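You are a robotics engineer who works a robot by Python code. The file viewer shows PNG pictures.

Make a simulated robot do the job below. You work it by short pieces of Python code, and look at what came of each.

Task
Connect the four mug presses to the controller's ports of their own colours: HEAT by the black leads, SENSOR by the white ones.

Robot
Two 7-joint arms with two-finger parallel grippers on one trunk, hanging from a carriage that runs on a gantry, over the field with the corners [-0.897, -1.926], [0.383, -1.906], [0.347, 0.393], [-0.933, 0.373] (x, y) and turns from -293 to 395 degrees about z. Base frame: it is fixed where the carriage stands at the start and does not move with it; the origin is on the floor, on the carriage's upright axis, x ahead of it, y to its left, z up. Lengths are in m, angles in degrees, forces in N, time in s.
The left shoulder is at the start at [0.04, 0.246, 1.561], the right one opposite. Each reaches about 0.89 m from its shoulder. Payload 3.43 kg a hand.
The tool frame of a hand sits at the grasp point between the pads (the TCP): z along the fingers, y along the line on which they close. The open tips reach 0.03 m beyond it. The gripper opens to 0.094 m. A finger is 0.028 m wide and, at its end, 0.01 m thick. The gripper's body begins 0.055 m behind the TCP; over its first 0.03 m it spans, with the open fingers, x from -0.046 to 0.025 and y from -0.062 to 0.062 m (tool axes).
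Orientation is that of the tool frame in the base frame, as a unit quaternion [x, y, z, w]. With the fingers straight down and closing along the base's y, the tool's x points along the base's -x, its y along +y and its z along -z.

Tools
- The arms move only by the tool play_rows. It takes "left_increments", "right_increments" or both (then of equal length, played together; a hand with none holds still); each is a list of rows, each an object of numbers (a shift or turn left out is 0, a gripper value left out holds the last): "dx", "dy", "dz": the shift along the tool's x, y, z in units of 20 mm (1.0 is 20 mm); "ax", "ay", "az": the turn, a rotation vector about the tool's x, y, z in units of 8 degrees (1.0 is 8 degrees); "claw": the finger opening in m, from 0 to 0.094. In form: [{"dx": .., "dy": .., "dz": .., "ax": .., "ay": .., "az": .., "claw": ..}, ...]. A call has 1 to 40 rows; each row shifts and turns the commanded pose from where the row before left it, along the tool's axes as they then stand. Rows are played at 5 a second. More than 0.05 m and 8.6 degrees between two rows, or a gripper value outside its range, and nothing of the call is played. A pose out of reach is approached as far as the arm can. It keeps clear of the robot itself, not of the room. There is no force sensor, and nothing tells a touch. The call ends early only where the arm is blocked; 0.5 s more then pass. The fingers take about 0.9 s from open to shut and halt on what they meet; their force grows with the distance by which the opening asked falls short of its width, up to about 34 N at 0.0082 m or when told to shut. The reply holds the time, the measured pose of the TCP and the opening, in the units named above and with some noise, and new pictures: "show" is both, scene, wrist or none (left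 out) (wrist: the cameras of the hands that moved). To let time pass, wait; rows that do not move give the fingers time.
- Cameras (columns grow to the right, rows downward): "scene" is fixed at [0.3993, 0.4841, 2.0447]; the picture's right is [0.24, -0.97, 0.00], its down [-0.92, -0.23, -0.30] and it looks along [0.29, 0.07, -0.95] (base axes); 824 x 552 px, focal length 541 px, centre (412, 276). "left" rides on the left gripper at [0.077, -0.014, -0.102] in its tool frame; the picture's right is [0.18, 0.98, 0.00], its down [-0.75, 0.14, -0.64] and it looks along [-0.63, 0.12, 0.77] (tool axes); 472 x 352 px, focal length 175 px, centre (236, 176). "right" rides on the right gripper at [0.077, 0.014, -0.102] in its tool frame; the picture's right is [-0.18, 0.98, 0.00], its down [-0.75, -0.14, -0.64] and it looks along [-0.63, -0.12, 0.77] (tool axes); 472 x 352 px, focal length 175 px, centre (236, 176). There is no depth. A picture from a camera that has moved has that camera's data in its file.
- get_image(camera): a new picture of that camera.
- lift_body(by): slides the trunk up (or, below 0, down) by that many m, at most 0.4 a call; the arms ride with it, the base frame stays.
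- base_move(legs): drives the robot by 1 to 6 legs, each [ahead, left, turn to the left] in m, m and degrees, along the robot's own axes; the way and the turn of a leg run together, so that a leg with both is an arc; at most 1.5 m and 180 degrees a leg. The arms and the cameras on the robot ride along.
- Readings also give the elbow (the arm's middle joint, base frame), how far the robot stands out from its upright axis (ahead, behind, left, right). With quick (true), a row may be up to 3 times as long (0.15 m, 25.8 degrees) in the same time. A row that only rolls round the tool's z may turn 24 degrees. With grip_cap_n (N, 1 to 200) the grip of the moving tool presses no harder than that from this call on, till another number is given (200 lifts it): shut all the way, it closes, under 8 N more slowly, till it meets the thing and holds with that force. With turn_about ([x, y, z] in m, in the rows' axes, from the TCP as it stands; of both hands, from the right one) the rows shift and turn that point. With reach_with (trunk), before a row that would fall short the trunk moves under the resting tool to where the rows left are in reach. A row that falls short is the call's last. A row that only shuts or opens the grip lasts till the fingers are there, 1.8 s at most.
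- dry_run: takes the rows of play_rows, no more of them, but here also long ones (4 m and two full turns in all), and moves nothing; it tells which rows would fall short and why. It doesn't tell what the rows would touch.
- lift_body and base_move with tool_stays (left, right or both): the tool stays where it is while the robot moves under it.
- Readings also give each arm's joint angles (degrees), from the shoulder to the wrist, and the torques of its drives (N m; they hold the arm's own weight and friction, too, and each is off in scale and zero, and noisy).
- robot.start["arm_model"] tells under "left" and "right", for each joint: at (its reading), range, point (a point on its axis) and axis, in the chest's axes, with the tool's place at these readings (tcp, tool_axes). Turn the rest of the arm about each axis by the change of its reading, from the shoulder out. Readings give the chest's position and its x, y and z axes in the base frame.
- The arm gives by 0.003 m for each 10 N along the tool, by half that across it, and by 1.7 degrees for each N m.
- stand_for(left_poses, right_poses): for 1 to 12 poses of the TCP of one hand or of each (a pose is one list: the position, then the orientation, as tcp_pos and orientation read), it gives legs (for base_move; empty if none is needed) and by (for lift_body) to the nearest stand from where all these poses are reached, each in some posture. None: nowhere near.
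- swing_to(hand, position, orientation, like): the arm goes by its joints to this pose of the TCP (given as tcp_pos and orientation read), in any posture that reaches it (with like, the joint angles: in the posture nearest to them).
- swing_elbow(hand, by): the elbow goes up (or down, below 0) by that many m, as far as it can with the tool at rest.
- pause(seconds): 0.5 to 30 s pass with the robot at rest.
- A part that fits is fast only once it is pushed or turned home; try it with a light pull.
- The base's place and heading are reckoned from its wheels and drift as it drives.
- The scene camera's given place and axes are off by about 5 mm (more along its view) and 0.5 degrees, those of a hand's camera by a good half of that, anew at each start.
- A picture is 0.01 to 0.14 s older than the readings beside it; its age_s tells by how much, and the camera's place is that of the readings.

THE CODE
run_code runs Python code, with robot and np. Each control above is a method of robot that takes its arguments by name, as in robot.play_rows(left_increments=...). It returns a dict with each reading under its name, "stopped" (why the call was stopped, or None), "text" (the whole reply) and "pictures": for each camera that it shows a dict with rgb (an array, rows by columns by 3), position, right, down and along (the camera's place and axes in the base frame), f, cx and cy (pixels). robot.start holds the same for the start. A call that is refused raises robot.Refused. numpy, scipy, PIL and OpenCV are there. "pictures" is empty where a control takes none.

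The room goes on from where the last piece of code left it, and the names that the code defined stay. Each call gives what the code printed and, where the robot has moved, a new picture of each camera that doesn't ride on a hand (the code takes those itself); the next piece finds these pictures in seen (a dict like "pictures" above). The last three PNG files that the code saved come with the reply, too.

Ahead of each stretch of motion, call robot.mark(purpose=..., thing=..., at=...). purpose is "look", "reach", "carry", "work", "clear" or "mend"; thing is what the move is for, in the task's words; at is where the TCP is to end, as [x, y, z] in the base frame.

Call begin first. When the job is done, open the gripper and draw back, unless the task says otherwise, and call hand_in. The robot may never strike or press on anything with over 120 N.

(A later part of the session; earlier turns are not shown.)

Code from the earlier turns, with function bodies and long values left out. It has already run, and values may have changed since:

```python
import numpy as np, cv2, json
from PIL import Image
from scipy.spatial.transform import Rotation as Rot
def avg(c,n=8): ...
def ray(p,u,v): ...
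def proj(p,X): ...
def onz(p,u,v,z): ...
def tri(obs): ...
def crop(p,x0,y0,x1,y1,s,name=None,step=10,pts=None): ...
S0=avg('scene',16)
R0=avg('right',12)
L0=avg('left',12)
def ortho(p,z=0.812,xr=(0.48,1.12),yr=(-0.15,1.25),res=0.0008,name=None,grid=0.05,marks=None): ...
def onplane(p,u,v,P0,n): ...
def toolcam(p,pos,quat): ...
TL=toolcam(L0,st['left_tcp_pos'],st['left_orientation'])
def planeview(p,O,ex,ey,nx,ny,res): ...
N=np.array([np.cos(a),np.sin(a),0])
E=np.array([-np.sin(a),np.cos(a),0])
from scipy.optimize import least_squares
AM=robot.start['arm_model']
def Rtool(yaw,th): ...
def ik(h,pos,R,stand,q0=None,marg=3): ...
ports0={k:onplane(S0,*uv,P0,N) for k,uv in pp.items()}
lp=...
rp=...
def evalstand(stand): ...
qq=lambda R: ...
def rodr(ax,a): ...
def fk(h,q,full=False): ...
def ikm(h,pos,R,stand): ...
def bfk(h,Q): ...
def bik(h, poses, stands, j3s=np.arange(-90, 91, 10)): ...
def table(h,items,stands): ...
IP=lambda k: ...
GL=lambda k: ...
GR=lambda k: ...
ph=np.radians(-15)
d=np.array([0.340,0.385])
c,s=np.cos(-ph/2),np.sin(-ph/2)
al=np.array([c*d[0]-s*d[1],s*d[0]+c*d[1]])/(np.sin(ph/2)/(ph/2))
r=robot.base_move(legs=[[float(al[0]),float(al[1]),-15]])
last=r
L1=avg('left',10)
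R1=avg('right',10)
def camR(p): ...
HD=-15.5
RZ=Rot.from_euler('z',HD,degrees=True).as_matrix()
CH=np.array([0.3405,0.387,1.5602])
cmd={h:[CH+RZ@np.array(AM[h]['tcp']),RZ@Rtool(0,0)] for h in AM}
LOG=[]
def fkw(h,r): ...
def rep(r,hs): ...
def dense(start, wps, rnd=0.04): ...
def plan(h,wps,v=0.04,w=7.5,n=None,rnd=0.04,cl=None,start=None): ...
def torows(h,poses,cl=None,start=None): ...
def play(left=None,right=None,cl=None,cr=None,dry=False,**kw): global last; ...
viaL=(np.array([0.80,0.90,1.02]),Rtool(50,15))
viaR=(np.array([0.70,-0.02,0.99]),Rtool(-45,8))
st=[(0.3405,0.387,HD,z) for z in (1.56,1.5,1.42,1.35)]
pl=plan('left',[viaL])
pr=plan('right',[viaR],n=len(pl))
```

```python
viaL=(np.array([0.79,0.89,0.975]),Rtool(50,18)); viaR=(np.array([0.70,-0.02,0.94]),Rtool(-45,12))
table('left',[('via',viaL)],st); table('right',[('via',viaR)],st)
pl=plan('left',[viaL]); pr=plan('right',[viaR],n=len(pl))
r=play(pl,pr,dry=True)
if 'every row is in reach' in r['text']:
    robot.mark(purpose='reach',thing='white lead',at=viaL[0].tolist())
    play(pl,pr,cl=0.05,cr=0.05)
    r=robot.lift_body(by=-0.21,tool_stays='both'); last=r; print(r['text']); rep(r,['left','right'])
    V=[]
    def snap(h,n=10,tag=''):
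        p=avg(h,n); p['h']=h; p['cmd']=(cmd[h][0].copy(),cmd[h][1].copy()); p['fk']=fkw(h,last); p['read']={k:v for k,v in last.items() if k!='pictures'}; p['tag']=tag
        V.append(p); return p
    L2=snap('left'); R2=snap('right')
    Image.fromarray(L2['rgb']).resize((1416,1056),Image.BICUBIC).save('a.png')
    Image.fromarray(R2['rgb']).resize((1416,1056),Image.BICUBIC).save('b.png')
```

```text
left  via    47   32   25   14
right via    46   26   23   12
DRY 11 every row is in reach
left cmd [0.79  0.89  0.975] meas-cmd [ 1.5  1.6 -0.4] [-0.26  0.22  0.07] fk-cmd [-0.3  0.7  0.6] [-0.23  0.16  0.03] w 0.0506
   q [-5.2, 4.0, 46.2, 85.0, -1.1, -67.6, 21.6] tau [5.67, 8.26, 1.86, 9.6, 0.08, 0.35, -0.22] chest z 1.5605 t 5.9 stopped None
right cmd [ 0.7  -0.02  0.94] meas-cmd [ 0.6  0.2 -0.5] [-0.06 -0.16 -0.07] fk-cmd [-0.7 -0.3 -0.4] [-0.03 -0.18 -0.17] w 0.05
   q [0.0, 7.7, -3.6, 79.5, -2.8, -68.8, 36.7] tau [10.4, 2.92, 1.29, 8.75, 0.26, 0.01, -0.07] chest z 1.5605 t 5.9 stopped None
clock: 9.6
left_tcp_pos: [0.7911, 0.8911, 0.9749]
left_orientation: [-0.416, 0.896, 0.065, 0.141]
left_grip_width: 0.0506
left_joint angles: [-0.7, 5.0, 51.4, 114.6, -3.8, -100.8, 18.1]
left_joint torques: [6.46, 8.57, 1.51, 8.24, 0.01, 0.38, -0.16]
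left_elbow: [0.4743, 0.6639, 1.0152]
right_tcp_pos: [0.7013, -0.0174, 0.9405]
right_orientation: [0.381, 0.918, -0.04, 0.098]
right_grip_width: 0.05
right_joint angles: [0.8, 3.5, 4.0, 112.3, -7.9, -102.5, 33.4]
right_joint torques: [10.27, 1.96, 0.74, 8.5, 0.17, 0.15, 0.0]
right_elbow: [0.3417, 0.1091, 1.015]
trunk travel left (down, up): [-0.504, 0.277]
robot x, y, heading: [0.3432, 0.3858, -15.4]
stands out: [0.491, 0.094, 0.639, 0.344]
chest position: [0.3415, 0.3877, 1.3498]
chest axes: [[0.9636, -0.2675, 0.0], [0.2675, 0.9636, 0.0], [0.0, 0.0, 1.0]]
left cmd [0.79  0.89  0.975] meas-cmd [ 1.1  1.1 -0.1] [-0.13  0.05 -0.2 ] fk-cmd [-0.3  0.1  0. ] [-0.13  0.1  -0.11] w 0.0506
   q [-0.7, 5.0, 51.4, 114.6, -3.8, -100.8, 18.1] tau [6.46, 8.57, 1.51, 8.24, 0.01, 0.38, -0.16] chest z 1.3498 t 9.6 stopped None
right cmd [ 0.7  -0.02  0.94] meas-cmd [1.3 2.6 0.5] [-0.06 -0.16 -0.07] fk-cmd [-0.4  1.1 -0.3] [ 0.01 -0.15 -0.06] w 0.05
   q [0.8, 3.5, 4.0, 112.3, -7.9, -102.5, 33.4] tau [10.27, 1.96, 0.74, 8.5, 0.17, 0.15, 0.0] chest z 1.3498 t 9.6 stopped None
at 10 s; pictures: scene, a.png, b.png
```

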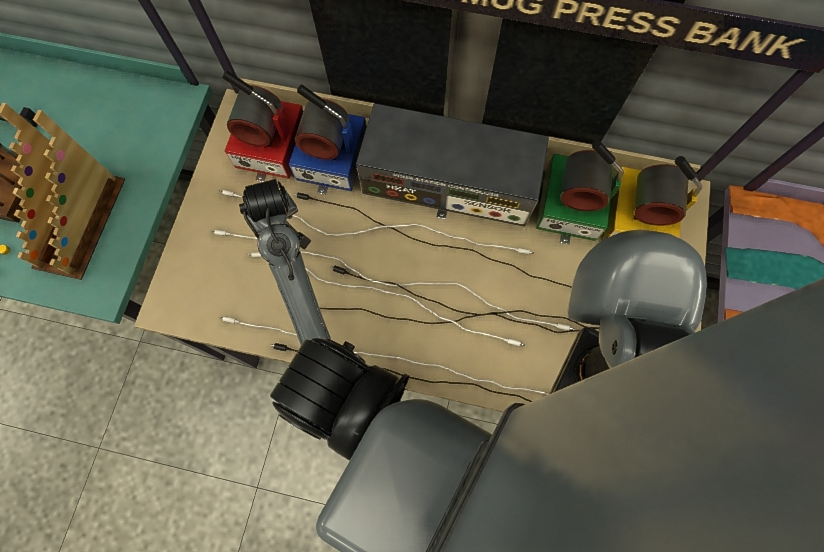

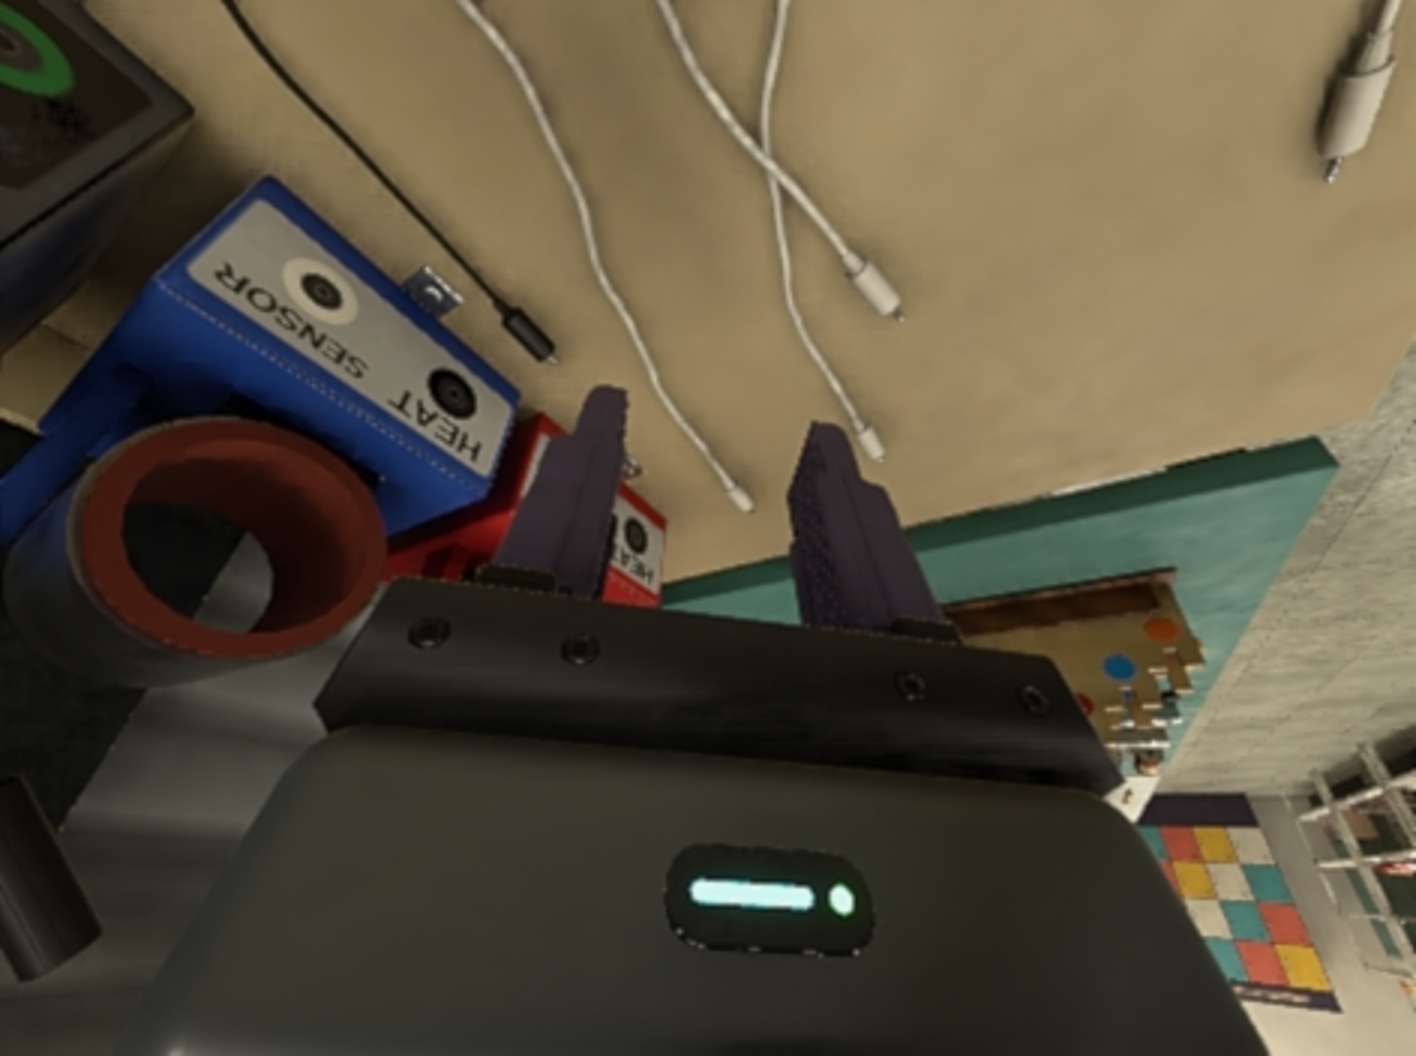

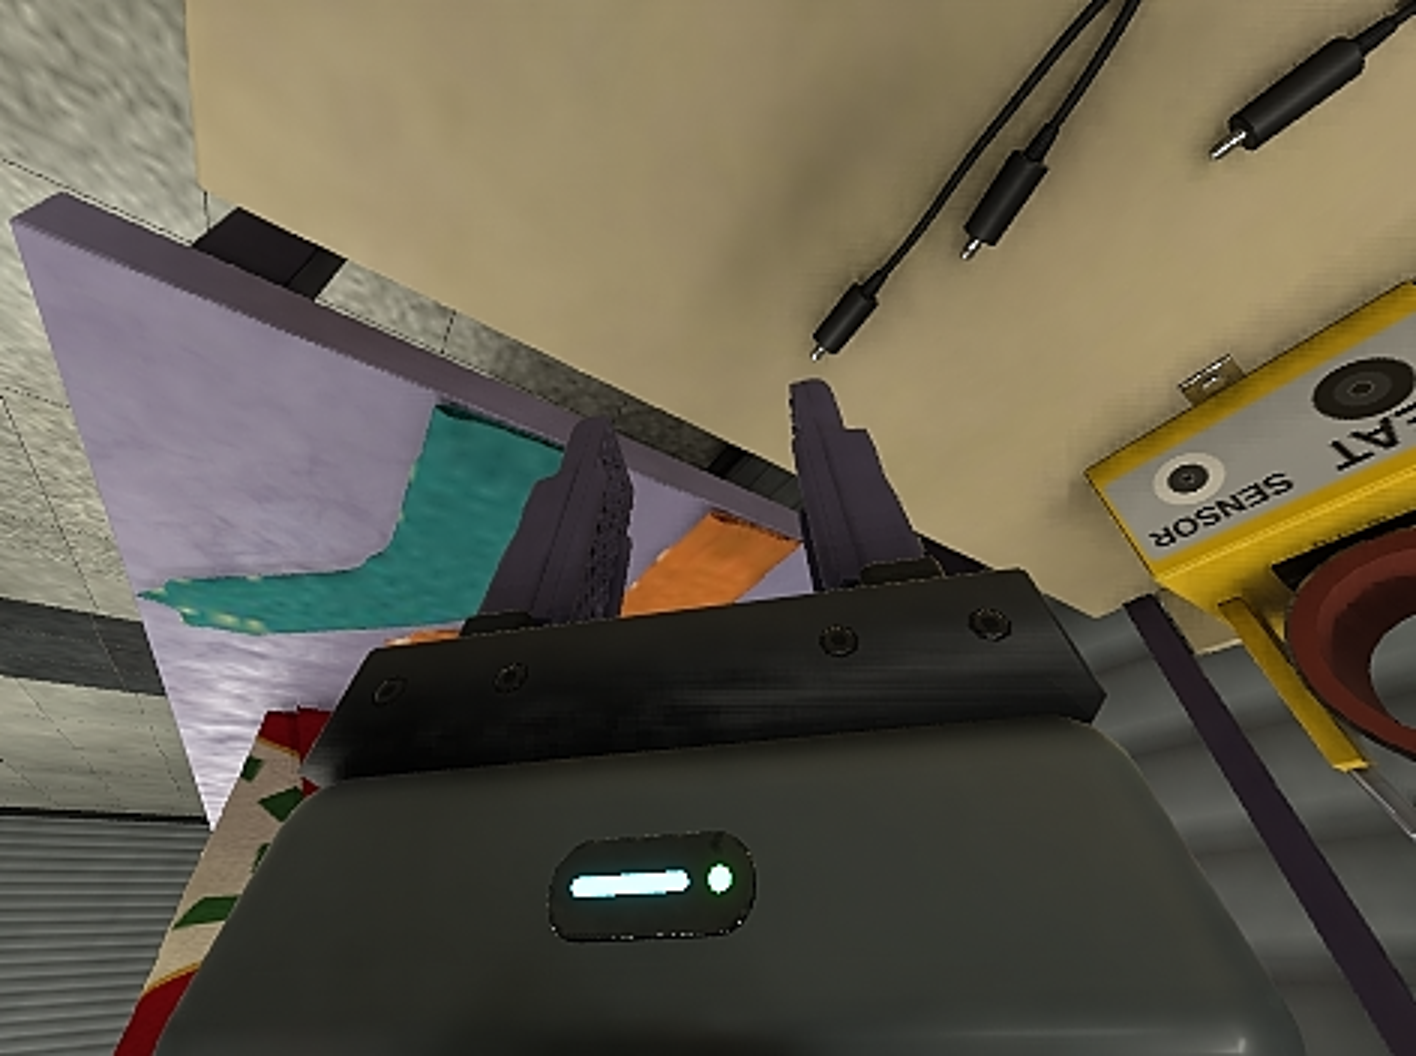

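```python
def orth(M):
    U,_,Vt=np.linalg.svd(M); return U@Vt
MNT0={'left':(np.array([0.077,-0.0144,-0.102]),orth(np.array([[0.1838,0.983,0],[-0.7537,0.141,-0.642],[-0.631,0.118,0.7667]]).T)),
      'right':(np.array([0.077,0.0144,-0.102]),orth(np.array([[-0.1838,0.983,0],[-0.7537,-0.141,-0.642],[-0.631,-0.118,0.7667]]).T))}
MD={'left':np.zeros(6),'right':np.zeros(6),'scene':np.zeros(6)}
rv=lambda v:Rot.from_rotvec(v).as_matrix()
def mkcam(v,md=None,dp=None):
    h=v['h']; md=MD[h] if md is None else md
    if h=='scene':
        pos=S0['position']+md[:3]; Rc=rv(md[3:])@orth(camR(S0)); f,cx,cy=541.4,411.5,275.5
    else:
        p,R=v['fk']; dp=v.get('dp',np.zeros(6)) if dp is None else dp
        p=p+dp[:3]; R=rv(dp[3:])@R
        pos=p+R@(MNT0[h][0]+md[:3]); Rc=R@rv(md[3:])@MNT0[h][1]; f,cx,cy=175.1,235.5,175.5
    return dict(rgb=v['rgb'],position=pos,right=Rc[:,0],down=Rc[:,1],along=Rc[:,2],f=f,cx=cx,cy=cy)
def tcam(v):
    h=v['h']; md=MD[h]; Rc=rv(md[3:])@MNT0[h][1]
    return dict(rgb=v['rgb'],position=MNT0[h][0]+md[:3],right=Rc[:,0],down=Rc[:,1],along=Rc[:,2],f=175.1,cx=235.5,cy=175.5)
S0['h']='scene'
for v,h in ((L1,'left'),(R1,'right')):
    v['h']=h; v['fk']=(CH+RZ@np.array(AM[h]['tcp']),RZ@Rtool(0,0))
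PORT={k:np.array([P[0],P[1],0.834]) for k,P in ports0.items()}
UP=np.array([0,0,1.])
from scipy.ndimage import map_coordinates
def ringfit(v,k,mask=None,rmax=0.019,c0=(0,0),search=0.006):
    c=mkcam(v); P=PORT[k]; im=v['rgb'].astype(float); H,W=im.shape[:2]
    uv0=proj(c,P); 
    ring=proj(c,P+0.028*(np.cos(np.linspace(0,6.3,30))[:,None]*E+np.sin(np.linspace(0,6.3,30))[:,None]*UP))
    u0,v0=np.maximum(np.floor(ring.min(0)).astype(int),0); u1,v1=np.minimum(np.ceil(ring.max(0)).astype(int),[W-1,H-1])
    uu,vv=np.meshgrid(np.arange(u0,u1+1),np.arange(v0,v1+1)); uu=uu.ravel(); vv=vv.ravel()
    if mask is not None: ok=mask[vv,uu]; uu=uu[ok]; vv=vv[ok]
    d=c['along']+np.outer((uu-c['cx'])/c['f'],c['right'])+np.outer((vv-c['cy'])/c['f'],c['down'])
    X=c['position']+d*(((P-c['position'])@N)/(d@N))[:,None]
    ab=np.c_[(X-P)@E,(X-P)@UP]; col=im[vv,uu]; col=np.c_[col@[.3,.59,.11],0.5*(col[:,0]-col[:,1]),0.5*(col[:,2]-col[:,1])]
    kn=np.arange(0,rmax+0.008,0.0012)
    def res(cc,sel):
        rr=np.linalg.norm(ab[sel]-cc,axis=1); B=np.maximum(0,1-np.abs(rr[:,None]-kn)/0.0012)
        D=np.diff(np.eye(len(kn)),axis=0); w=np.linalg.solve(B.T@B+0.05*D.T@D,B.T@col[sel]); return (B@w-col[sel]).ravel()
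    best=None
    g=np.arange(-search,search+1e-9,0.0015)
    for a in g:
        for b in g:
            cc=np.array([a,b])+c0; sel=np.linalg.norm(ab-cc,axis=1)<rmax
            if sel.sum()<25: continue
            s=np.mean(res(cc,sel)**2)/np.mean((col[sel]-col[sel].mean(0))**2)
            if best is None or s<best[0]: best=(s,cc)
    if best is None: return None
    cc=best[1]
    for it in range(2):
        sel=np.linalg.norm(ab-cc,axis=1)<rmax
        o=least_squares(lambda x:res(x*1e-3,sel),cc*1e3,loss='soft_l1',f_scale=6,diff_step=None,x_scale=1.0); cc=o.x*1e-3
    s=np.mean(res(cc,sel)**2)/np.mean((col[sel]-col[sel].mean(0))**2)
    return proj(c,P+cc[0]*E+cc[1]*UP),cc,s
def ringview(v,k,cc=None,sz=0.024,res=0.0003):
    c=mkcam(v); n=int(2*sz/res); o=np.ascontiguousarray(planeview(c,PORT[k]+sz*E+sz*UP,-E,-UP,n,n,res))
    cv2.drawMarker(o,(n//2,n//2),(0,255,255),cv2.MARKER_CROSS,5,1)
    if cc is not None:
        q=(int(round((sz-cc[0])/res*16)),int(round((sz-cc[1])/res*16)))
        for rr in (0.015,0.0075): cv2.circle(o,q,int(rr/res*16),(255,0,255),1,cv2.LINE_AA,4)
    cv2.putText(o,k,(2,12),0,0.45,(255,255,0),1); return o
OBS=[]
def addrings(v,keys,mask=None,**kw):
    ims=[]
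    for k in keys:
        o=ringfit(v,k,mask,**kw)
        if o is None: print(k,'none'); continue
        OBS.append([v,k,o[0],0.25]); print(k,o[0].round(2),(o[1]*1e3).round(1),'s=%.3f'%o[2]); ims.append(ringview(v,k,o[1]))
    return ims
def sheet(ims,name,nc=8):
    ims=list(ims)
    while len(ims)%nc: ims.append(np.zeros_like(ims[0]))
    Image.fromarray(np.vstack([np.hstack(ims[i:i+nc]) for i in range(0,len(ims),nc)])).save(name)
ims=addrings(S0,list(PORT),rmax=0.018)+addrings(L1,['rH','rS','gS','yH','yS'],rmax=0.018)+addrings(R1,['cHb','cSb','cSy','cSr','gH','gS','yH'],rmax=0.018)+addrings(L2,['bS','bH','rH'],rmax=0.018)+addrings(R2,['yS','yH'],rmax=0.018)
sheet(ims,'a.png',9)
```

```text
rH [244.08 163.13] [ 0.2 -2. ] s=0.050
rS [270.87 168.57] [-1.2 -2.4] s=0.033
bH [307.13 175.92] [ 0.  -2.8] s=0.046
bS [334.39 181.38] [-2.7 -2.8] s=0.050
cHg [373.88 189.34] [-0.8 -3. ] s=0.054
cHr [391.88 192.98] [-0.8 -3.2] s=0.056
cHy [410.19 196.68] [-1.2 -3.3] s=0.057
cHb [428.56 200.38] [-2.  -3.4] s=0.071
cSb [457.36 206.28] [-1.2 -4.1] s=0.045
cSy [476.   210.03] [-1.7 -4.2] s=0.026
cSr [494.66 213.8 ] [-1.  -4.3] s=0.038
cSg [513.51 217.61] [-1.9 -4.4] s=0.042
gH [554.96 226.01] [-2.  -4.9] s=0.040
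gS [584.15 231.85] [-1.8 -4.8] s=0.025
yH [623.93 239.89] [-2.  -5.1] s=0.079
yS [653.74 245.88] [-2.9 -5.2] s=0.035
rH [411.44 205.43] [-2.6 12.1] s=0.028
rS [377.6  205.71] [-2.9  6.2] s=0.666
gS [ 68.26 227.13] [9.2 4.3] s=0.040
yH [ 35.45 229.28] [9.1 3.7] s=0.046
yS [ 11.84 230.78] [8.2 3. ] s=0.048
cHb [448.17 110.92] [0.5 3.6] s=0.097
cSb [398.64 128.95] [2.5 2.3] s=0.062
cSy [370.19 139.28] [2.7 1.4] s=0.044
cSr [344.08 148.83] [3.8 0.6] s=0.062
gH [272.93 174.76] [ 3.4 -2. ] s=0.054
gS [244.19 185.29] [ 3.  -3.1] s=0.029
yH [209.8  197.79] [ 1.8 -4.9] s=0.039
bS [106.92  96.76] [4. 7.] s=0.021
bH [150.59 130.69] [5.1 7.7] s=0.029
rH [211.55 178.15] [1.4 9.6] s=0.026
yS [395.35 159.08] [ 4.4 -2.3] s=0.029
yH [453.43 129.18] [ 5.4 -1.4] s=0.066
at 10 s; pictures: a.png
```

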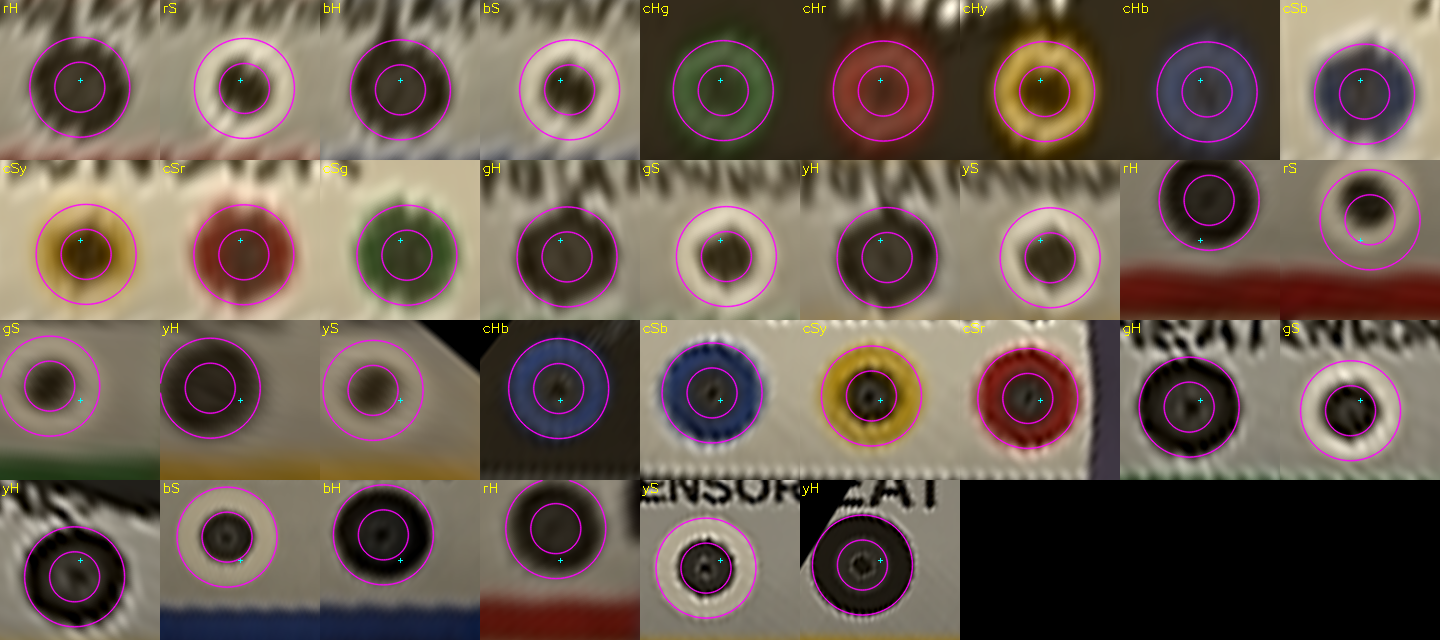

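```python
OBS=[o for o in OBS if not (o[0] is L1 and o[1]=='rS')]
addrings(L1,['rS'],rmax=0.018,c0=(0,0.011))
from scipy.spatial import ConvexHull
from scipy.ndimage import gaussian_filter
DIM={'W':dict(r=0.006,L=0.030,pin=0.014,rp=0.00175),'B':dict(r=0.0072,L=0.030,pin=0.010,rp=0.0027)}
def axis(yaw,pit=0):
    y,p=np.radians([yaw,pit]); return np.array([np.cos(y)*np.cos(p),np.sin(y)*np.cos(p),np.sin(p)])
def circ(C,a,r,n=48):
    b=np.cross(a,[0.0,0.0,1.0] if abs(a[2])<0.9 else [0,1.,0]); b/=np.linalg.norm(b); c=np.cross(b,a); t=np.arange(n)*2*np.pi/n
    return C+r*(np.cos(t)[:,None]*b+np.sin(t)[:,None]*c)
def hull(c,C,a,r,L):
    uv=proj(c,np.vstack([circ(C+a*L/2,a,r),circ(C-a*L/2,a,r)])); return uv[ConvexHull(uv).vertices]
def hullsamples(hp,step=0.7):
    Q=np.vstack([hp,hp[:1]]); d=np.diff(Q,axis=0); l=np.linalg.norm(d,axis=1); S=np.r_[0,np.cumsum(l)]
    s=np.arange(0,S[-1],step); i=np.minimum(np.searchsorted(S,s,'right')-1,len(l)-1)
    p=Q[i]+d[i]*((s-S[i])/l[i])[:,None]; n=np.c_[d[i,1],-d[i,0]]/l[i,None]; return p,n
def sdist(hp,pts):
    Q=np.vstack([hp,hp[:1]]); d=np.diff(Q,axis=0); l=np.linalg.norm(d,axis=1); n=np.c_[d[:,1],-d[:,0]]/l[:,None]
    return (np.einsum('pk,ek->pe',pts,n)-(hp*n).sum(1)).max(1)
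def chan(v,col):
    im=v['rgb'].astype(float)
    return im[...,2] if col=='W' else -(im@[.4,.5,.1])
def edgepts(c,ch,C,a,dm,rng,mask=None,thr=6):
    hp=hull(c,C,a,dm['r'],dm['L']); p,n=hullsamples(hp)
    ok=np.ones(len(p),bool)
    ok&=sdist(hull(c,C+a*(dm['L']/2+dm['pin']/2),a,dm['rp']+0.0005,dm['pin']),p)>0.6
    ok&=sdist(hull(c,C-a*(dm['L']/2+0.006),a,0.004,0.012),p)>0.6
    H,W=ch.shape; ok&=(p[:,0]>2)&(p[:,0]<W-3)&(p[:,1]>2)&(p[:,1]<H-3)
    p=p[ok];n=n[ok]
    if mask is not None: ok=mask[p[:,1].round().astype(int),p[:,0].round().astype(int)]; p=p[ok];n=n[ok]
    t=np.arange(-rng,rng+.01,0.1); X=p[:,None]+n[:,None]*t[None,:,None]
    f=lambda X:map_coordinates(ch,[X[...,1],X[...,0]],order=3,mode='nearest')
    g=f(X-0.5*n[:,None])-f(X+0.5*n[:,None]); j=g.argmax(1); gm=g.max(1); ok=(gm>thr)&(j>0)&(j<len(t)-1)
    return X[np.arange(len(p)),j][ok],gm[ok]
def plugfit(v,col,C0,yaw0,search=0.012,free=False,mask=None,dyaw=(0,)):
    c=mkcam(v); ch=chan(v,col); dm=dict(DIM[col]); C=np.array(C0,float); yaw=yaw0
    if search:
        sm=gaussian_filter(ch,0.7); best=None
        for dy_ in dyaw:
            a=axis(yaw0+dy_); hp=hull(c,C,a,dm['r'],dm['L']); p,n=hullsamples(hp,1.0); u0=proj(c,C)
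            g=np.arange(-search,search+1e-9,0.001); GX,GY=np.meshgrid(g,g); D=np.c_[GX.ravel(),GY.ravel(),0*GX.ravel()]
            X=p[None]+(proj(c,C+D)-u0)[:,None]; f=lambda X:map_coordinates(sm,[X[...,1],X[...,0]],order=1,mode='nearest')
            sc=np.clip(f(X-n)-f(X+n),-30,45).mean(1); j=sc.argmax()
            if best is None or sc[j]>best[0]: best=(sc[j],C+D[j],yaw0+dy_)
        _,C,yaw=best
    for rng in (2.0,1.5,1.2,1.0):
        pts,gm=edgepts(c,ch,C,axis(yaw),dm,rng,mask); w=np.sqrt(np.minimum(gm,40)/40)
        def res(x):
            r_,L_=(dm['r']+x[3]*1e-3,dm['L']+x[4]*1e-3) if free else (dm['r'],dm['L'])
            return w*sdist(hull(c,C+np.r_[x[:2]*1e-3,0],axis(yaw+x[2]),r_,L_),pts)
        o=least_squares(res,np.zeros(5 if free else 3),loss='soft_l1',f_scale=0.3,diff_step=None); x=o.x
        C=C+np.r_[x[:2]*1e-3,0]; yaw+=x[2]
        if free: dm['r']+=x[3]*1e-3; dm['L']+=x[4]*1e-3
    return dict(C=C,yaw=yaw,dm=dm,uv=proj(c,C),rms=np.sqrt(np.mean(o.fun**2)),pts=pts,n=len(pts))
def plugview(c,C,a,dm,half=22,s=5,pts=None,txt='',flip=False):
    u=proj(c,C); x0,y0=int(u[0])-half,int(u[1])-half
    im=cv2.copyMakeBorder(c['rgb'],80,80,80,80,cv2.BORDER_CONSTANT)[y0+80:y0+80+2*half,x0+80:x0+80+2*half]
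    o=np.ascontiguousarray(cv2.resize(im,None,fx=s,fy=s,interpolation=cv2.INTER_CUBIC)); T=lambda p:(((p-[x0,y0]+.5)*s-.5)*16).round().astype(np.int32)
    cv2.polylines(o,[T(hull(c,C,a,dm['r'],dm['L']))],True,(255,0,255),1,cv2.LINE_AA,4)
    cv2.polylines(o,[T(hull(c,C+a*(dm['L']+dm['pin'])/2,a,dm['rp'],dm['pin']))],True,(0,255,255),1,cv2.LINE_AA,4)
    cv2.putText(o,txt,(2,12),0,0.45,(255,255,0),1); return o
PL={k+'L':[np.array([*lp[k],0.815]),90.] for k in lp}; PL.update({k+'R':[np.array([*rp[k],0.815]),-90.] for k in rp})
for k,y in dict(W3L=105,B3L=100,B3R=-78,B2L=85).items(): PL[k][1]=y
def addplugs(v,keys,add=True,**kw):
    ims=[]
    for k in keys:
        f=plugfit(v,k[0],PL[k][0],PL[k][1],**kw)
        print(k,f['C'].round(4),'yaw %.1f r %.2f L %.2f rms %.2f n %d'%(f['yaw'],f['dm']['r']*1e3,f['dm']['L']*1e3,f['rms'],f['n']))
        if add: OBS.append([v,k,f['uv'],0.3])
        ims.append(plugview(mkcam(v),f['C'],axis(f['yaw']),f['dm'],txt=k)); v.setdefault('fit',{})[k]=f
    return ims
ims=addplugs(L1,['B3L','B2L','W3L','W2L','W1L','W2R'],free=True,search=0.015)+addplugs(L2,['B1L','W1L','W2L','W3L','W4L'],free=True,search=0.015)+addplugs(R1,['B1R','B2R','B3R','W3R'],free=True,search=0.015)+addplugs(R2,['B1R','B2R','B3R'],free=True,search=0.015)
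sheet(ims,'a.png',6)
```

```text
rS [379.54 207.54] [-1.9 11.7] s=0.027
B3L [0.6542 0.8107 0.815 ] yaw 100.3 r 6.71 L 31.48 rms 0.13 n 81
B2L [0.7589 0.7601 0.815 ] yaw 82.8 r 6.65 L 25.74 rms 0.12 n 51
W3L [0.7521 0.954  0.815 ] yaw 107.8 r 4.77 L 38.04 rms 0.12 n 59
W2L [0.7831 1.0604 0.815 ] yaw 98.1 r 4.65 L 31.48 rms 0.25 n 58
W1L [0.8873 1.0819 0.815 ] yaw 90.3 r 4.56 L 28.55 rms 0.09 n 36
W2R [0.6877 0.3342 0.815 ] yaw -91.4 r 4.65 L 37.74 rms 0.30 n 50
B1L [0.9195 0.8983 0.815 ] yaw 89.2 r 6.45 L 37.63 rms 0.08 n 67
W1L [0.8851 1.0853 0.815 ] yaw 91.7 r 4.72 L 21.57 rms 0.14 n 25
W2L [0.782  1.0626 0.815 ] yaw 92.3 r 4.55 L 33.41 rms 0.18 n 32
W3L [0.7501 0.9636 0.815 ] yaw 106.8 r 5.03 L 23.89 rms 0.07 n 51
W4L [0.5865 0.9729 0.815 ] yaw 90.8 r 4.75 L 26.62 rms 0.17 n 89
B1R [0.8387 0.1444 0.815 ] yaw -96.5 r 6.89 L 26.48 rms 0.12 n 43
B2R [0.7724 0.0062 0.815 ] yaw -84.5 r 6.87 L 26.45 rms 0.07 n 42
B3R [0.7868 0.0726 0.815 ] yaw -72.2 r 7.08 L 25.40 rms 0.09 n 43
W3R [0.7469 0.2179 0.815 ] yaw -89.3 r 5.28 L 27.08 rms 0.07 n 51
B1R [0.832  0.1314 0.815 ] yaw -96.3 r 6.92 L 29.80 rms 0.13 n 155
B2R [ 0.7667 -0.0031  0.815 ] yaw -84.9 r 6.90 L 25.89 rms 0.09 n 75
B3R [0.7809 0.0627 0.815 ] yaw -72.9 r 6.93 L 26.17 rms 0.11 n 105
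at 10 s; pictures: a.png
```

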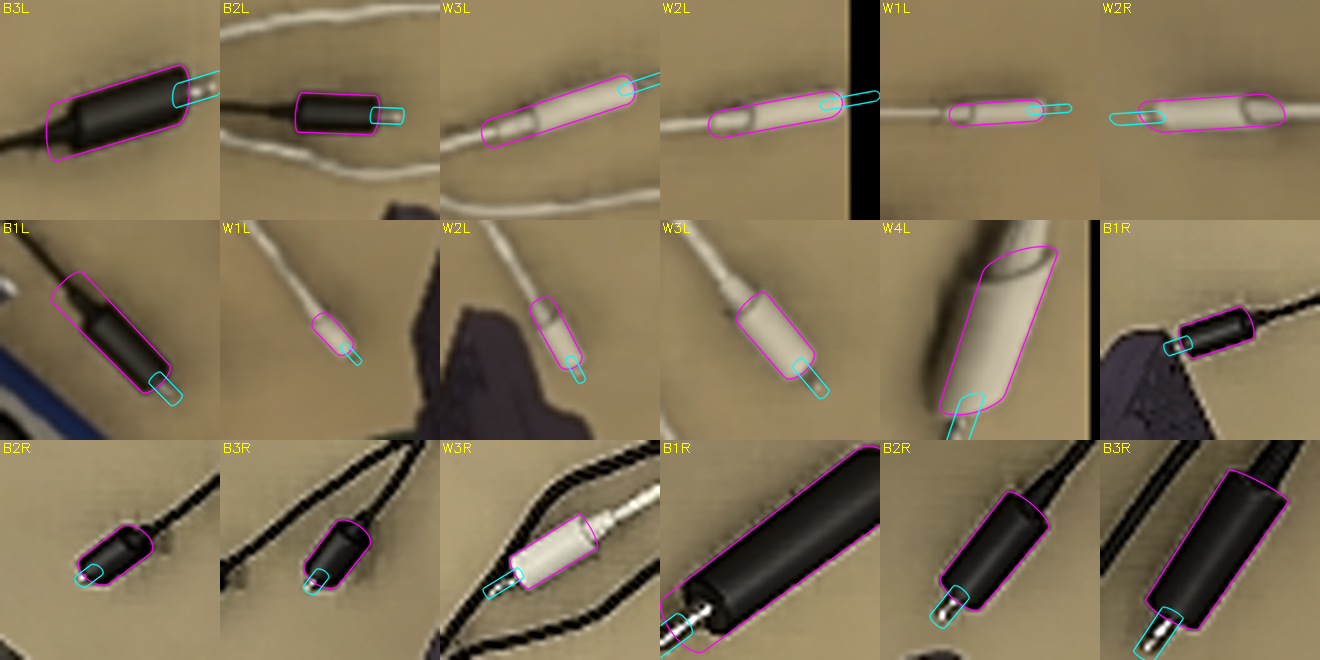

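```python
DIM={'W':dict(r=0.0051,L=0.026,pin=0.013,rp=0.00175),'B':dict(r=0.0069,L=0.026,pin=0.011,rp=0.0025)}
OBS=[o for o in OBS if o[1] in PORT]
def refit(v,keys):
    ims=[]
    for k in keys:
        f0=v.get('fit',{}).get(k); C,y=(f0['C'],f0['yaw']) if f0 else PL[k]
        f=plugfit(v,k[0],C,y,search=0.009); v.setdefault('fit',{})[k]=f; OBS.append([v,k,f['uv'],0.35])
        print(k,f['C'].round(4),'yaw %.1f rms %.2f n %d'%(f['yaw'],f['rms'],f['n'])); ims.append(plugview(mkcam(v),f['C'],axis(f['yaw']),f['dm'],txt=k))
    return ims
ims=refit(L1,['B3L','B2L','W3L','W2L','W1L','W2R'])+refit(L2,['B1L','W1L','W2L','W3L','W4L'])+refit(R1,['B1R','B2R','B3R','W3R'])+refit(R2,['B1R','B2R','B3R'])
ims+=refit(S0,[k for k in PL if k[0]=='B'])+refit(S0,[k for k in PL if k[0]=='W'])
sheet(ims,'a.png',7)
```

```text
B3L [0.6537 0.8134 0.815 ] yaw 100.2 rms 0.17 n 79
B2L [0.7589 0.76   0.815 ] yaw 82.8 rms 0.19 n 52
W3L [0.7504 0.9593 0.815 ] yaw 107.9 rms 0.22 n 59
W2L [0.7826 1.0626 0.815 ] yaw 96.1 rms 0.27 n 53
W1L [0.8875 1.0816 0.815 ] yaw 90.5 rms 0.23 n 41
W2R [0.6878 0.3361 0.815 ] yaw -92.5 rms 0.33 n 52
B1L [0.9196 0.9041 0.815 ] yaw 89.5 rms 0.26 n 61
W1L [0.8855 1.0822 0.815 ] yaw 93.4 rms 0.23 n 26
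W2L [0.7819 1.0647 0.815 ] yaw 91.5 rms 0.32 n 30
W3L [0.7504 0.9625 0.815 ] yaw 106.7 rms 0.12 n 53
W4L [0.5867 0.9729 0.815 ] yaw 90.6 rms 0.35 n 85
B1R [0.8387 0.1444 0.815 ] yaw -96.7 rms 0.13 n 43
B2R [0.7724 0.0061 0.815 ] yaw -84.5 rms 0.07 n 41
B3R [0.7868 0.0725 0.815 ] yaw -72.4 rms 0.11 n 43
W3R [0.7469 0.2173 0.815 ] yaw -89.2 rms 0.15 n 49
B1R [0.8322 0.1332 0.815 ] yaw -96.4 rms 0.09 n 149
B2R [ 0.7667 -0.0031  0.815 ] yaw -84.9 rms 0.09 n 76
B3R [0.7809 0.0626 0.815 ] yaw -72.8 rms 0.11 n 103
B1L [0.9159 0.8955 0.815 ] yaw 90.1 rms 0.15 n 35
B2L [0.7517 0.7519 0.815 ] yaw 83.5 rms 0.13 n 37
B3L [0.6441 0.8063 0.815 ] yaw 102.9 rms 0.05 n 38
B4L [0.5405 0.83   0.815 ] yaw 92.3 rms 0.15 n 38
B1R [0.8402 0.1348 0.815 ] yaw -96.0 rms 0.14 n 39
B2R [ 0.7732 -0.0097  0.815 ] yaw -85.0 rms 0.17 n 41
B3R [0.7873 0.06   0.815 ] yaw -73.6 rms 0.08 n 39
B4R [0.5697 0.0625 0.815 ] yaw -87.6 rms 0.17 n 43
W1L [0.8784 1.0789 0.815 ] yaw 88.8 rms 0.22 n 29
W2L [0.7732 1.0603 0.815 ] yaw 97.1 rms 0.23 n 31
W3L [0.7413 0.9555 0.815 ] yaw 109.1 rms 0.30 n 32
W4L [0.5721 0.964  0.815 ] yaw 91.7 rms 0.27 n 33
W1R [0.9065 0.3326 0.815 ] yaw -88.0 rms 0.30 n 32
W2R [0.6816 0.3142 0.815 ] yaw -90.9 rms 0.23 n 34
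W3R [0.7446 0.209  0.815 ] yaw -90.4 rms 0.29 n 33
W4R [0.5853 0.1995 0.815 ] yaw -88.3 rms 0.24 n 37
at 10 s; pictures: a.png
```

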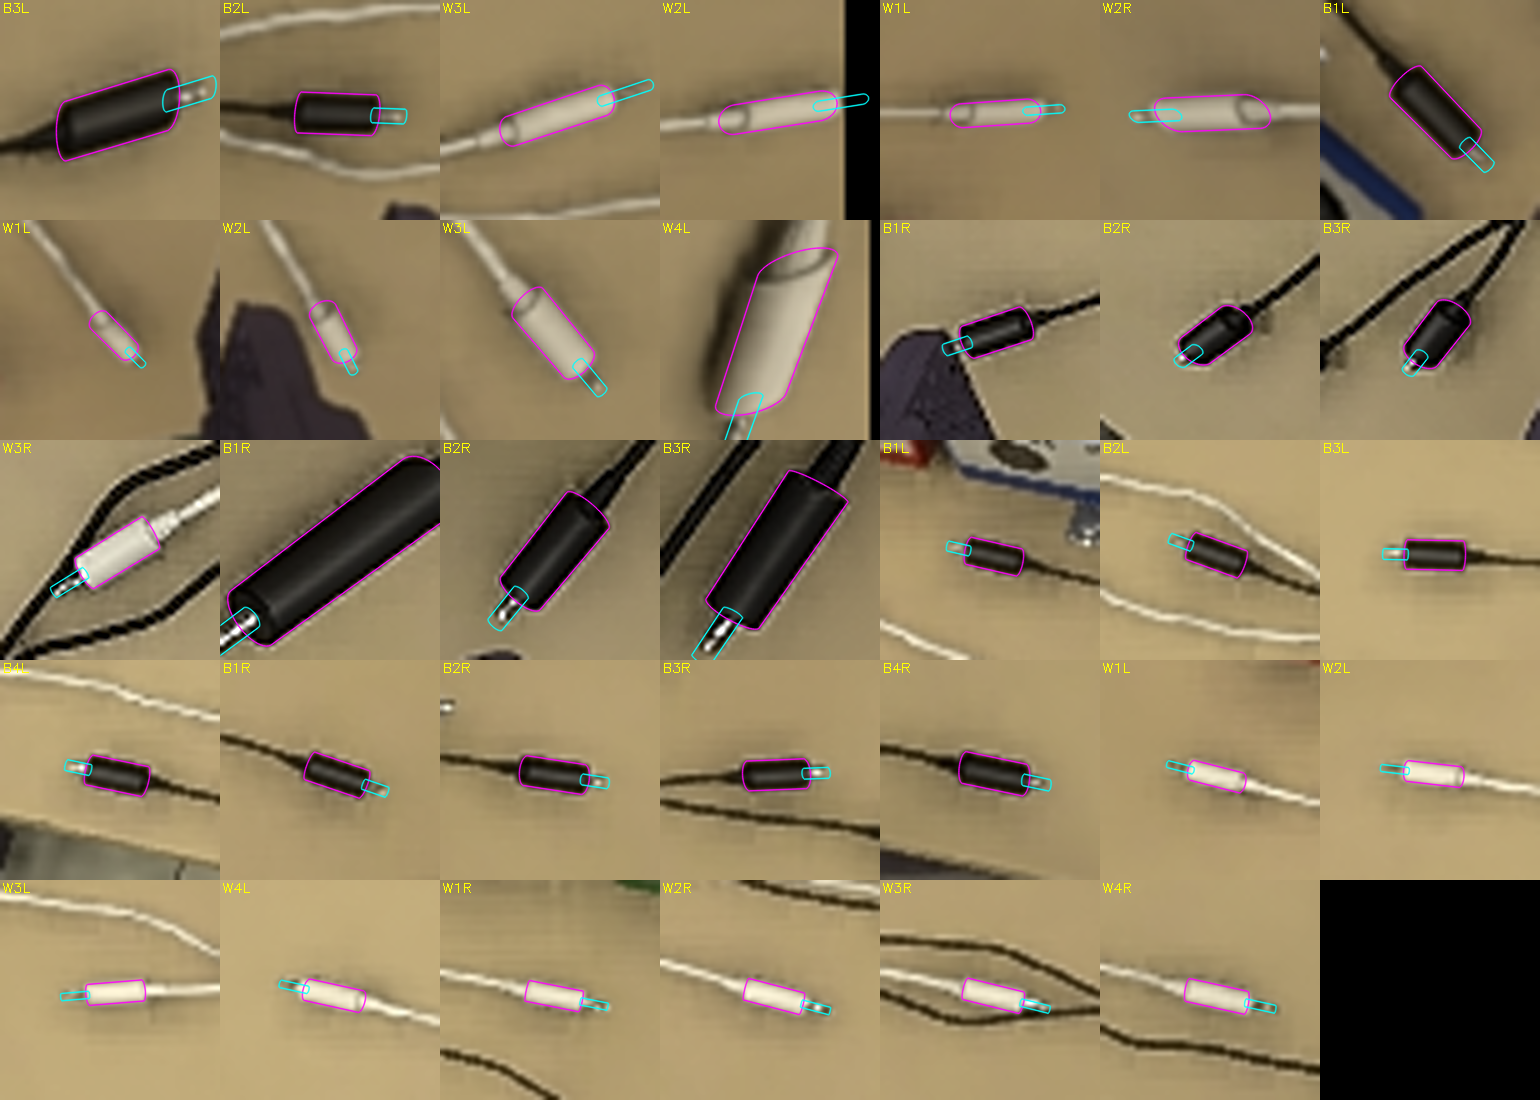

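```python
G=dict(x0=0.975,a=1.65,zp=0.836,zt=0.808); PE={k:PORT[k][1] for k in PORT}; DEV={d:0. for d in 'rbcgy'}
EXTRA=[]
def portpos(k,G,PE,DEV): 
    return np.array([G['x0']-(PE[k]-0.5)*np.tan(np.radians(G['a']))+DEV[k[0]],PE[k],G['zp']])
def BA(verbose=False,sp=0.0004,sr=0.08):
    global N,E
    views=[]
    for o in OBS:
        if not any(o[0] is v for v in views): views.append(o[0])
    hv=[v for v in views if v['h']!='scene']
    pk=sorted({o[1] for o in OBS if o[1] not in PORT}); ks=list(PORT)
    x0=np.r_[MD['left'],MD['right'],MD['scene'],G['x0'],G['a'],G['zp'],G['zt'],[PE[k] for k in ks],[DEV[d] for d in 'rbcgy'],np.ravel([PL[k][0][:2] for k in pk]),np.ravel([v.get('dp',np.zeros(6)) for v in hv])]
    def unpack(x):
        md=dict(left=x[:6],right=x[6:12],scene=x[12:18]); g=dict(x0=x[18],a=x[19],zp=x[20],zt=x[21]); pe=dict(zip(ks,x[22:38])); dv=dict(zip('rbcgy',x[38:43]))
        xy=x[43:43+2*len(pk)].reshape(-1,2); dps=x[43+2*len(pk):].reshape(-1,6); return md,g,pe,dv,xy,dps
    byv=[[o for o in OBS if o[0] is v] for v in views]; hi=[next((i for i,u in enumerate(hv) if u is v),None) for v in views]
    def res(x,parts=False):
        md,g,pe,dv,xy,dps=unpack(x); X={k:portpos(k,g,pe,dv) for k in ks}
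        for k,q in zip(pk,xy): X[k]=np.r_[q,g['zt']+DIM[k[0]]['r']]
        out=[]
        for v,os,i in zip(views,byv,hi):
            c=mkcam(v,md[v['h']],None if i is None else dps[i])
            out.append((proj(c,np.array([X[o[1]] for o in os]))-np.array([o[2] for o in os]))/np.array([o[3] for o in os])[:,None])
        if parts: return out
        pr=[md['left']/np.r_[[.003]*3,[.0055]*3],md['right']/np.r_[[.003]*3,[.0055]*3],md['scene']/np.r_[[.008]*3,[.012]*3],np.array(list(dv.values()))/0.0003,(dps/np.r_[[sp]*3,[np.radians(sr)]*3]).ravel()]
        pr+=[np.atleast_1d(f(md,g)) for f in EXTRA]
        return np.concatenate([o.ravel() for o in out]+pr)
    sc=np.full(len(x0),1e-3); sc[19]=0.05
    o=least_squares(lambda z:res(x0+z*sc),np.zeros(len(x0)),loss='soft_l1',f_scale=1.5,max_nfev=25); x=x0+o.x*sc
    sd=np.sqrt(np.diag(np.linalg.pinv(o.jac.T@o.jac)))*sc
    md,g,pe,dv,xy,dps=unpack(x); MD.update(md); G.update(g); PE.update(pe); DEV.update(dv)
    for k in ks: PORT[k]=portpos(k,G,PE,DEV)
    for k,q in zip(pk,xy): PL[k][0]=np.r_[q,G['zt']+DIM[k[0]]['r']]
    for v,d in zip(hv,dps): v['dp']=d
    a=np.radians(G['a']); N=np.array([np.cos(a),np.sin(a),0]); E=np.array([-np.sin(a),np.cos(a),0])
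    for i,h in enumerate(['left','right','scene']): print(h,(md[h][:3]*1e3).round(1),np.degrees(md[h][3:]).round(2),'sd',(sd[6*i:6*i+3]*1e3).round(1),np.degrees(sd[6*i+3:6*i+6]).round(2))
    print({k:round(float(v),4) for k,v in G.items()},'sd',sd[18:22].round(4),'dev',{k:round(v*1e3,1) for k,v in DEV.items()},'chi %.2f'%np.sqrt(np.mean(o.fun**2)))
    if verbose:
        print({k:round(float(v),4) for k,v in PE.items()})
        for v,os,rs in zip(views,byv,res(x,True)):
            print(v['h'],v.get('tag',''),(v['dp'][:3]*1e3).round(1) if 'dp' in v else '',' '.join('%s(%.1f,%.1f)'%(o[1],*(r*o[3])) for o,r in zip(os,rs)))
BA(True)
```

```text
left [ 1.9 -1.5  1.9] [0.19 0.15 0.13] sd [0.9 1.2 2.1] [0.1  0.14 0.15]
right [-0.5  0.7 -0.3] [ 0.17 -0.04 -0.01] sd [1.9 1.7 2.1] [0.13 0.2  0.15]
scene [-0.8  0.6 -1.3] [ 0.37 -0.17 -0.42] sd [5.2 5.2 3. ] [0.2  0.25 0.14]
{'x0': 0.9768, 'a': 0.9722, 'zp': 0.8347, 'zt': 0.7959} sd [0.0018 0.1684 0.0025 0.0026] dev {'r': np.float64(-0.0), 'b': np.float64(0.0), 'c': np.float64(0.0), 'g': np.float64(-0.0), 'y': np.float64(0.0)} chi 0.24
{'rH': 1.0644, 'rS': 0.9939, 'bH': 0.8988, 'bS': 0.8285, 'cHg': 0.7271, 'cHr': 0.6814, 'cHy': 0.635, 'cHb': 0.5888, 'cSb': 0.5166, 'cSy': 0.4703, 'cSr': 0.4241, 'cSg': 0.3778, 'gH': 0.2767, 'gS': 0.2061, 'yH': 0.1108, 'yS': 0.0402}
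scene   rH(-0.1,0.0) rS(-0.1,0.0) bH(0.0,-0.0) bS(-0.1,0.0) cHg(-0.0,0.0) cHr(-0.0,0.0) cHy(-0.0,0.0) cHb(-0.0,0.0) cSb(0.0,-0.0) cSy(0.0,-0.0) cSr(0.0,-0.0) cSg(0.0,-0.0) gH(-0.0,-0.0) gS(0.0,0.0) yH(0.0,-0.0) yS(-0.0,0.0) B1L(0.0,0.0) B2L(0.1,0.1) B3L(0.2,0.1) B4L(0.0,0.0) B1R(0.0,0.0) B2R(-0.1,0.0) B3R(0.0,0.0) B4R(0.0,0.0) W1L(0.2,-0.3) W2L(0.1,0.0) W3L(0.2,0.0) W4L(-0.3,-0.2) W1R(0.0,0.0) W2R(0.0,-0.0) W3R(-0.1,0.0) W4R(0.0,0.0)
left  [-0.1  0.  -0. ] rH(-0.1,0.1) gS(-0.0,0.0) yH(0.0,-0.0) yS(-0.0,-0.0) rS(-0.1,0.0) B3L(0.1,0.1) B2L(0.1,0.1) W3L(0.0,-0.1) W2L(0.1,-0.1) W1L(-0.0,-0.2) W2R(0.0,-0.0)
right  [-0.1 -0.  -0.1] cHb(-0.0,-0.0) cSb(-0.0,-0.0) cSy(0.0,0.0) cSr(0.0,-0.0) gH(-0.0,0.0) gS(0.0,-0.0) yH(-0.0,0.0) B1R(0.0,0.0) B2R(-0.1,-0.0) B3R(0.1,-0.1) W3R(-0.0,0.1)
left  [ 0.1 -0.   0. ] bS(0.0,-0.0) bH(0.0,0.0) rH(-0.0,-0.0) B1L(0.0,0.0) W1L(0.2,0.1) W2L(-0.1,0.1) W3L(-0.0,0.1) W4L(-0.0,-0.1)
right  [ 0.1 -0.   0.1] yS(0.0,0.1) yH(-0.0,-0.1) B1R(0.0,-0.0) B2R(0.1,0.1) B3R(-0.0,0.0)
at 10 s; pictures: none, as the robot has not moved
```

```python
for v,ks in ((R1,['B2R','B3R','W3R']),(R2,['B2R','B3R','B1R']),(L1,['B3L','B2L']),(L2,['W3L','W4L','B1L'])):
    for k in ks:
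        f=plugfit(v,k[0],PL[k][0],v['fit'][k]['yaw'],search=0,free=True); print(k,'r %.2f L %.2f rms %.2f'%(f['dm']['r']*1e3,f['dm']['L']*1e3,f['rms']))
for k in PL:
    ys=[v['fit'][k]['yaw'] for v in (L1,L2,R1,R2) if k in v.get('fit',{})] or [S0['fit'][k]['yaw']-0.4]
    PL[k][1]=float(np.mean(ys))
print({k:(PL[k][0].round(4).tolist(),round(PL[k][1],1)) for k in PL})
TH=20; t_=np.radians(TH)
F_FRONT=0.03*np.sin(t_)+0.014*np.cos(t_); U_LOW=0.03*np.cos(t_)+0.014*np.sin(t_)
def grasp_pose(k,prot=0.002,clr=0.0005):
    C,yaw=PL[k]; a=axis(yaw); p=C+a*(DIM[k[0]]['L']/2-prot-F_FRONT); p[2]=G['zt']+U_LOW+clr
    return p,Rtool(yaw,TH)
g=grasp_pose('W1L'); hov=(g[0]+[0,-0.008,0.04],g[1])
pl=plan('left',[hov],v=0.035)
r=play(pl,dry=True)
if 'every row is in reach' in r['text']:
    robot.mark(purpose='reach',thing='white lead',at=g[0].tolist())
    play(pl,cl=0.034)
    L3=snap('left',tag='W1L hover')
    Image.fromarray(L3['rgb']).resize((1416,1056),Image.BICUBIC).save('a.png')
```

```text
B2R r 7.18 L 27.28 rms 0.07
B3R r 7.35 L 26.59 rms 0.09
W3R r 5.53 L 37.18 rms 0.07
B2R r 7.31 L 27.48 rms 0.09
B3R r 7.34 L 27.75 rms 0.10
B1R r 7.33 L 27.62 rms 0.09
B3L r 6.94 L 26.81 rms 0.09
B2L r 6.86 L 26.62 rms 0.12
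W3L r 5.28 L 23.34 rms 0.06
W4L r 4.97 L 27.19 rms 0.19
B1L r 6.75 L 26.87 rms 0.04
{'W1L': ([0.8937, 1.0923, 0.801], 92.0), 'B1L': ([0.9282, 0.9051, 0.8028], 89.5), 'W2L': ([0.7858, 1.074, 0.801], 93.8), 'W3L': ([0.7524, 0.9674, 0.801], 107.3), 'B2L': ([0.7604, 0.7605, 0.8028], 82.8), 'B3L': ([0.6518, 0.8161, 0.8028], 100.2), 'W4L': ([0.5811, 0.9784, 0.801], 90.6), 'B4L': ([0.5476, 0.8412, 0.8028], 91.9), 'W1R': ([0.9137, 0.3357, 0.801], -88.4), 'B1R': ([0.844, 0.1371, 0.8028], -96.5), 'W2R': ([0.6862, 0.3189, 0.801], -92.5), 'W3R': ([0.7486, 0.2124, 0.801], -89.2), 'B2R': ([0.775, -0.0074, 0.8028], -84.7), 'B3R': ([0.7899, 0.0623, 0.8028], -72.6), 'W4R': ([0.5878, 0.204, 0.801], -88.7), 'B4R': ([0.5707, 0.0667, 0.8028], -88.0)}
DRY 8 every row is in reach
left cmd [0.8941 1.0719 0.8694] meas-cmd [ 1.   0.6 -1.2] [0.11 0.21 0.11] fk-cmd [-0.6  0.5 -1.5] [ 0.04  0.14 -0.03] w 0.0348
   q [21.1, 36.4, 35.8, 43.7, 12.6, -72.8, 48.5] tau [11.85, 16.15, 2.47, 8.51, 0.32, 0.2, -0.17] chest z 1.3498 t 11.7 stopped None
at 12 s; pictures: scene, a.png
```

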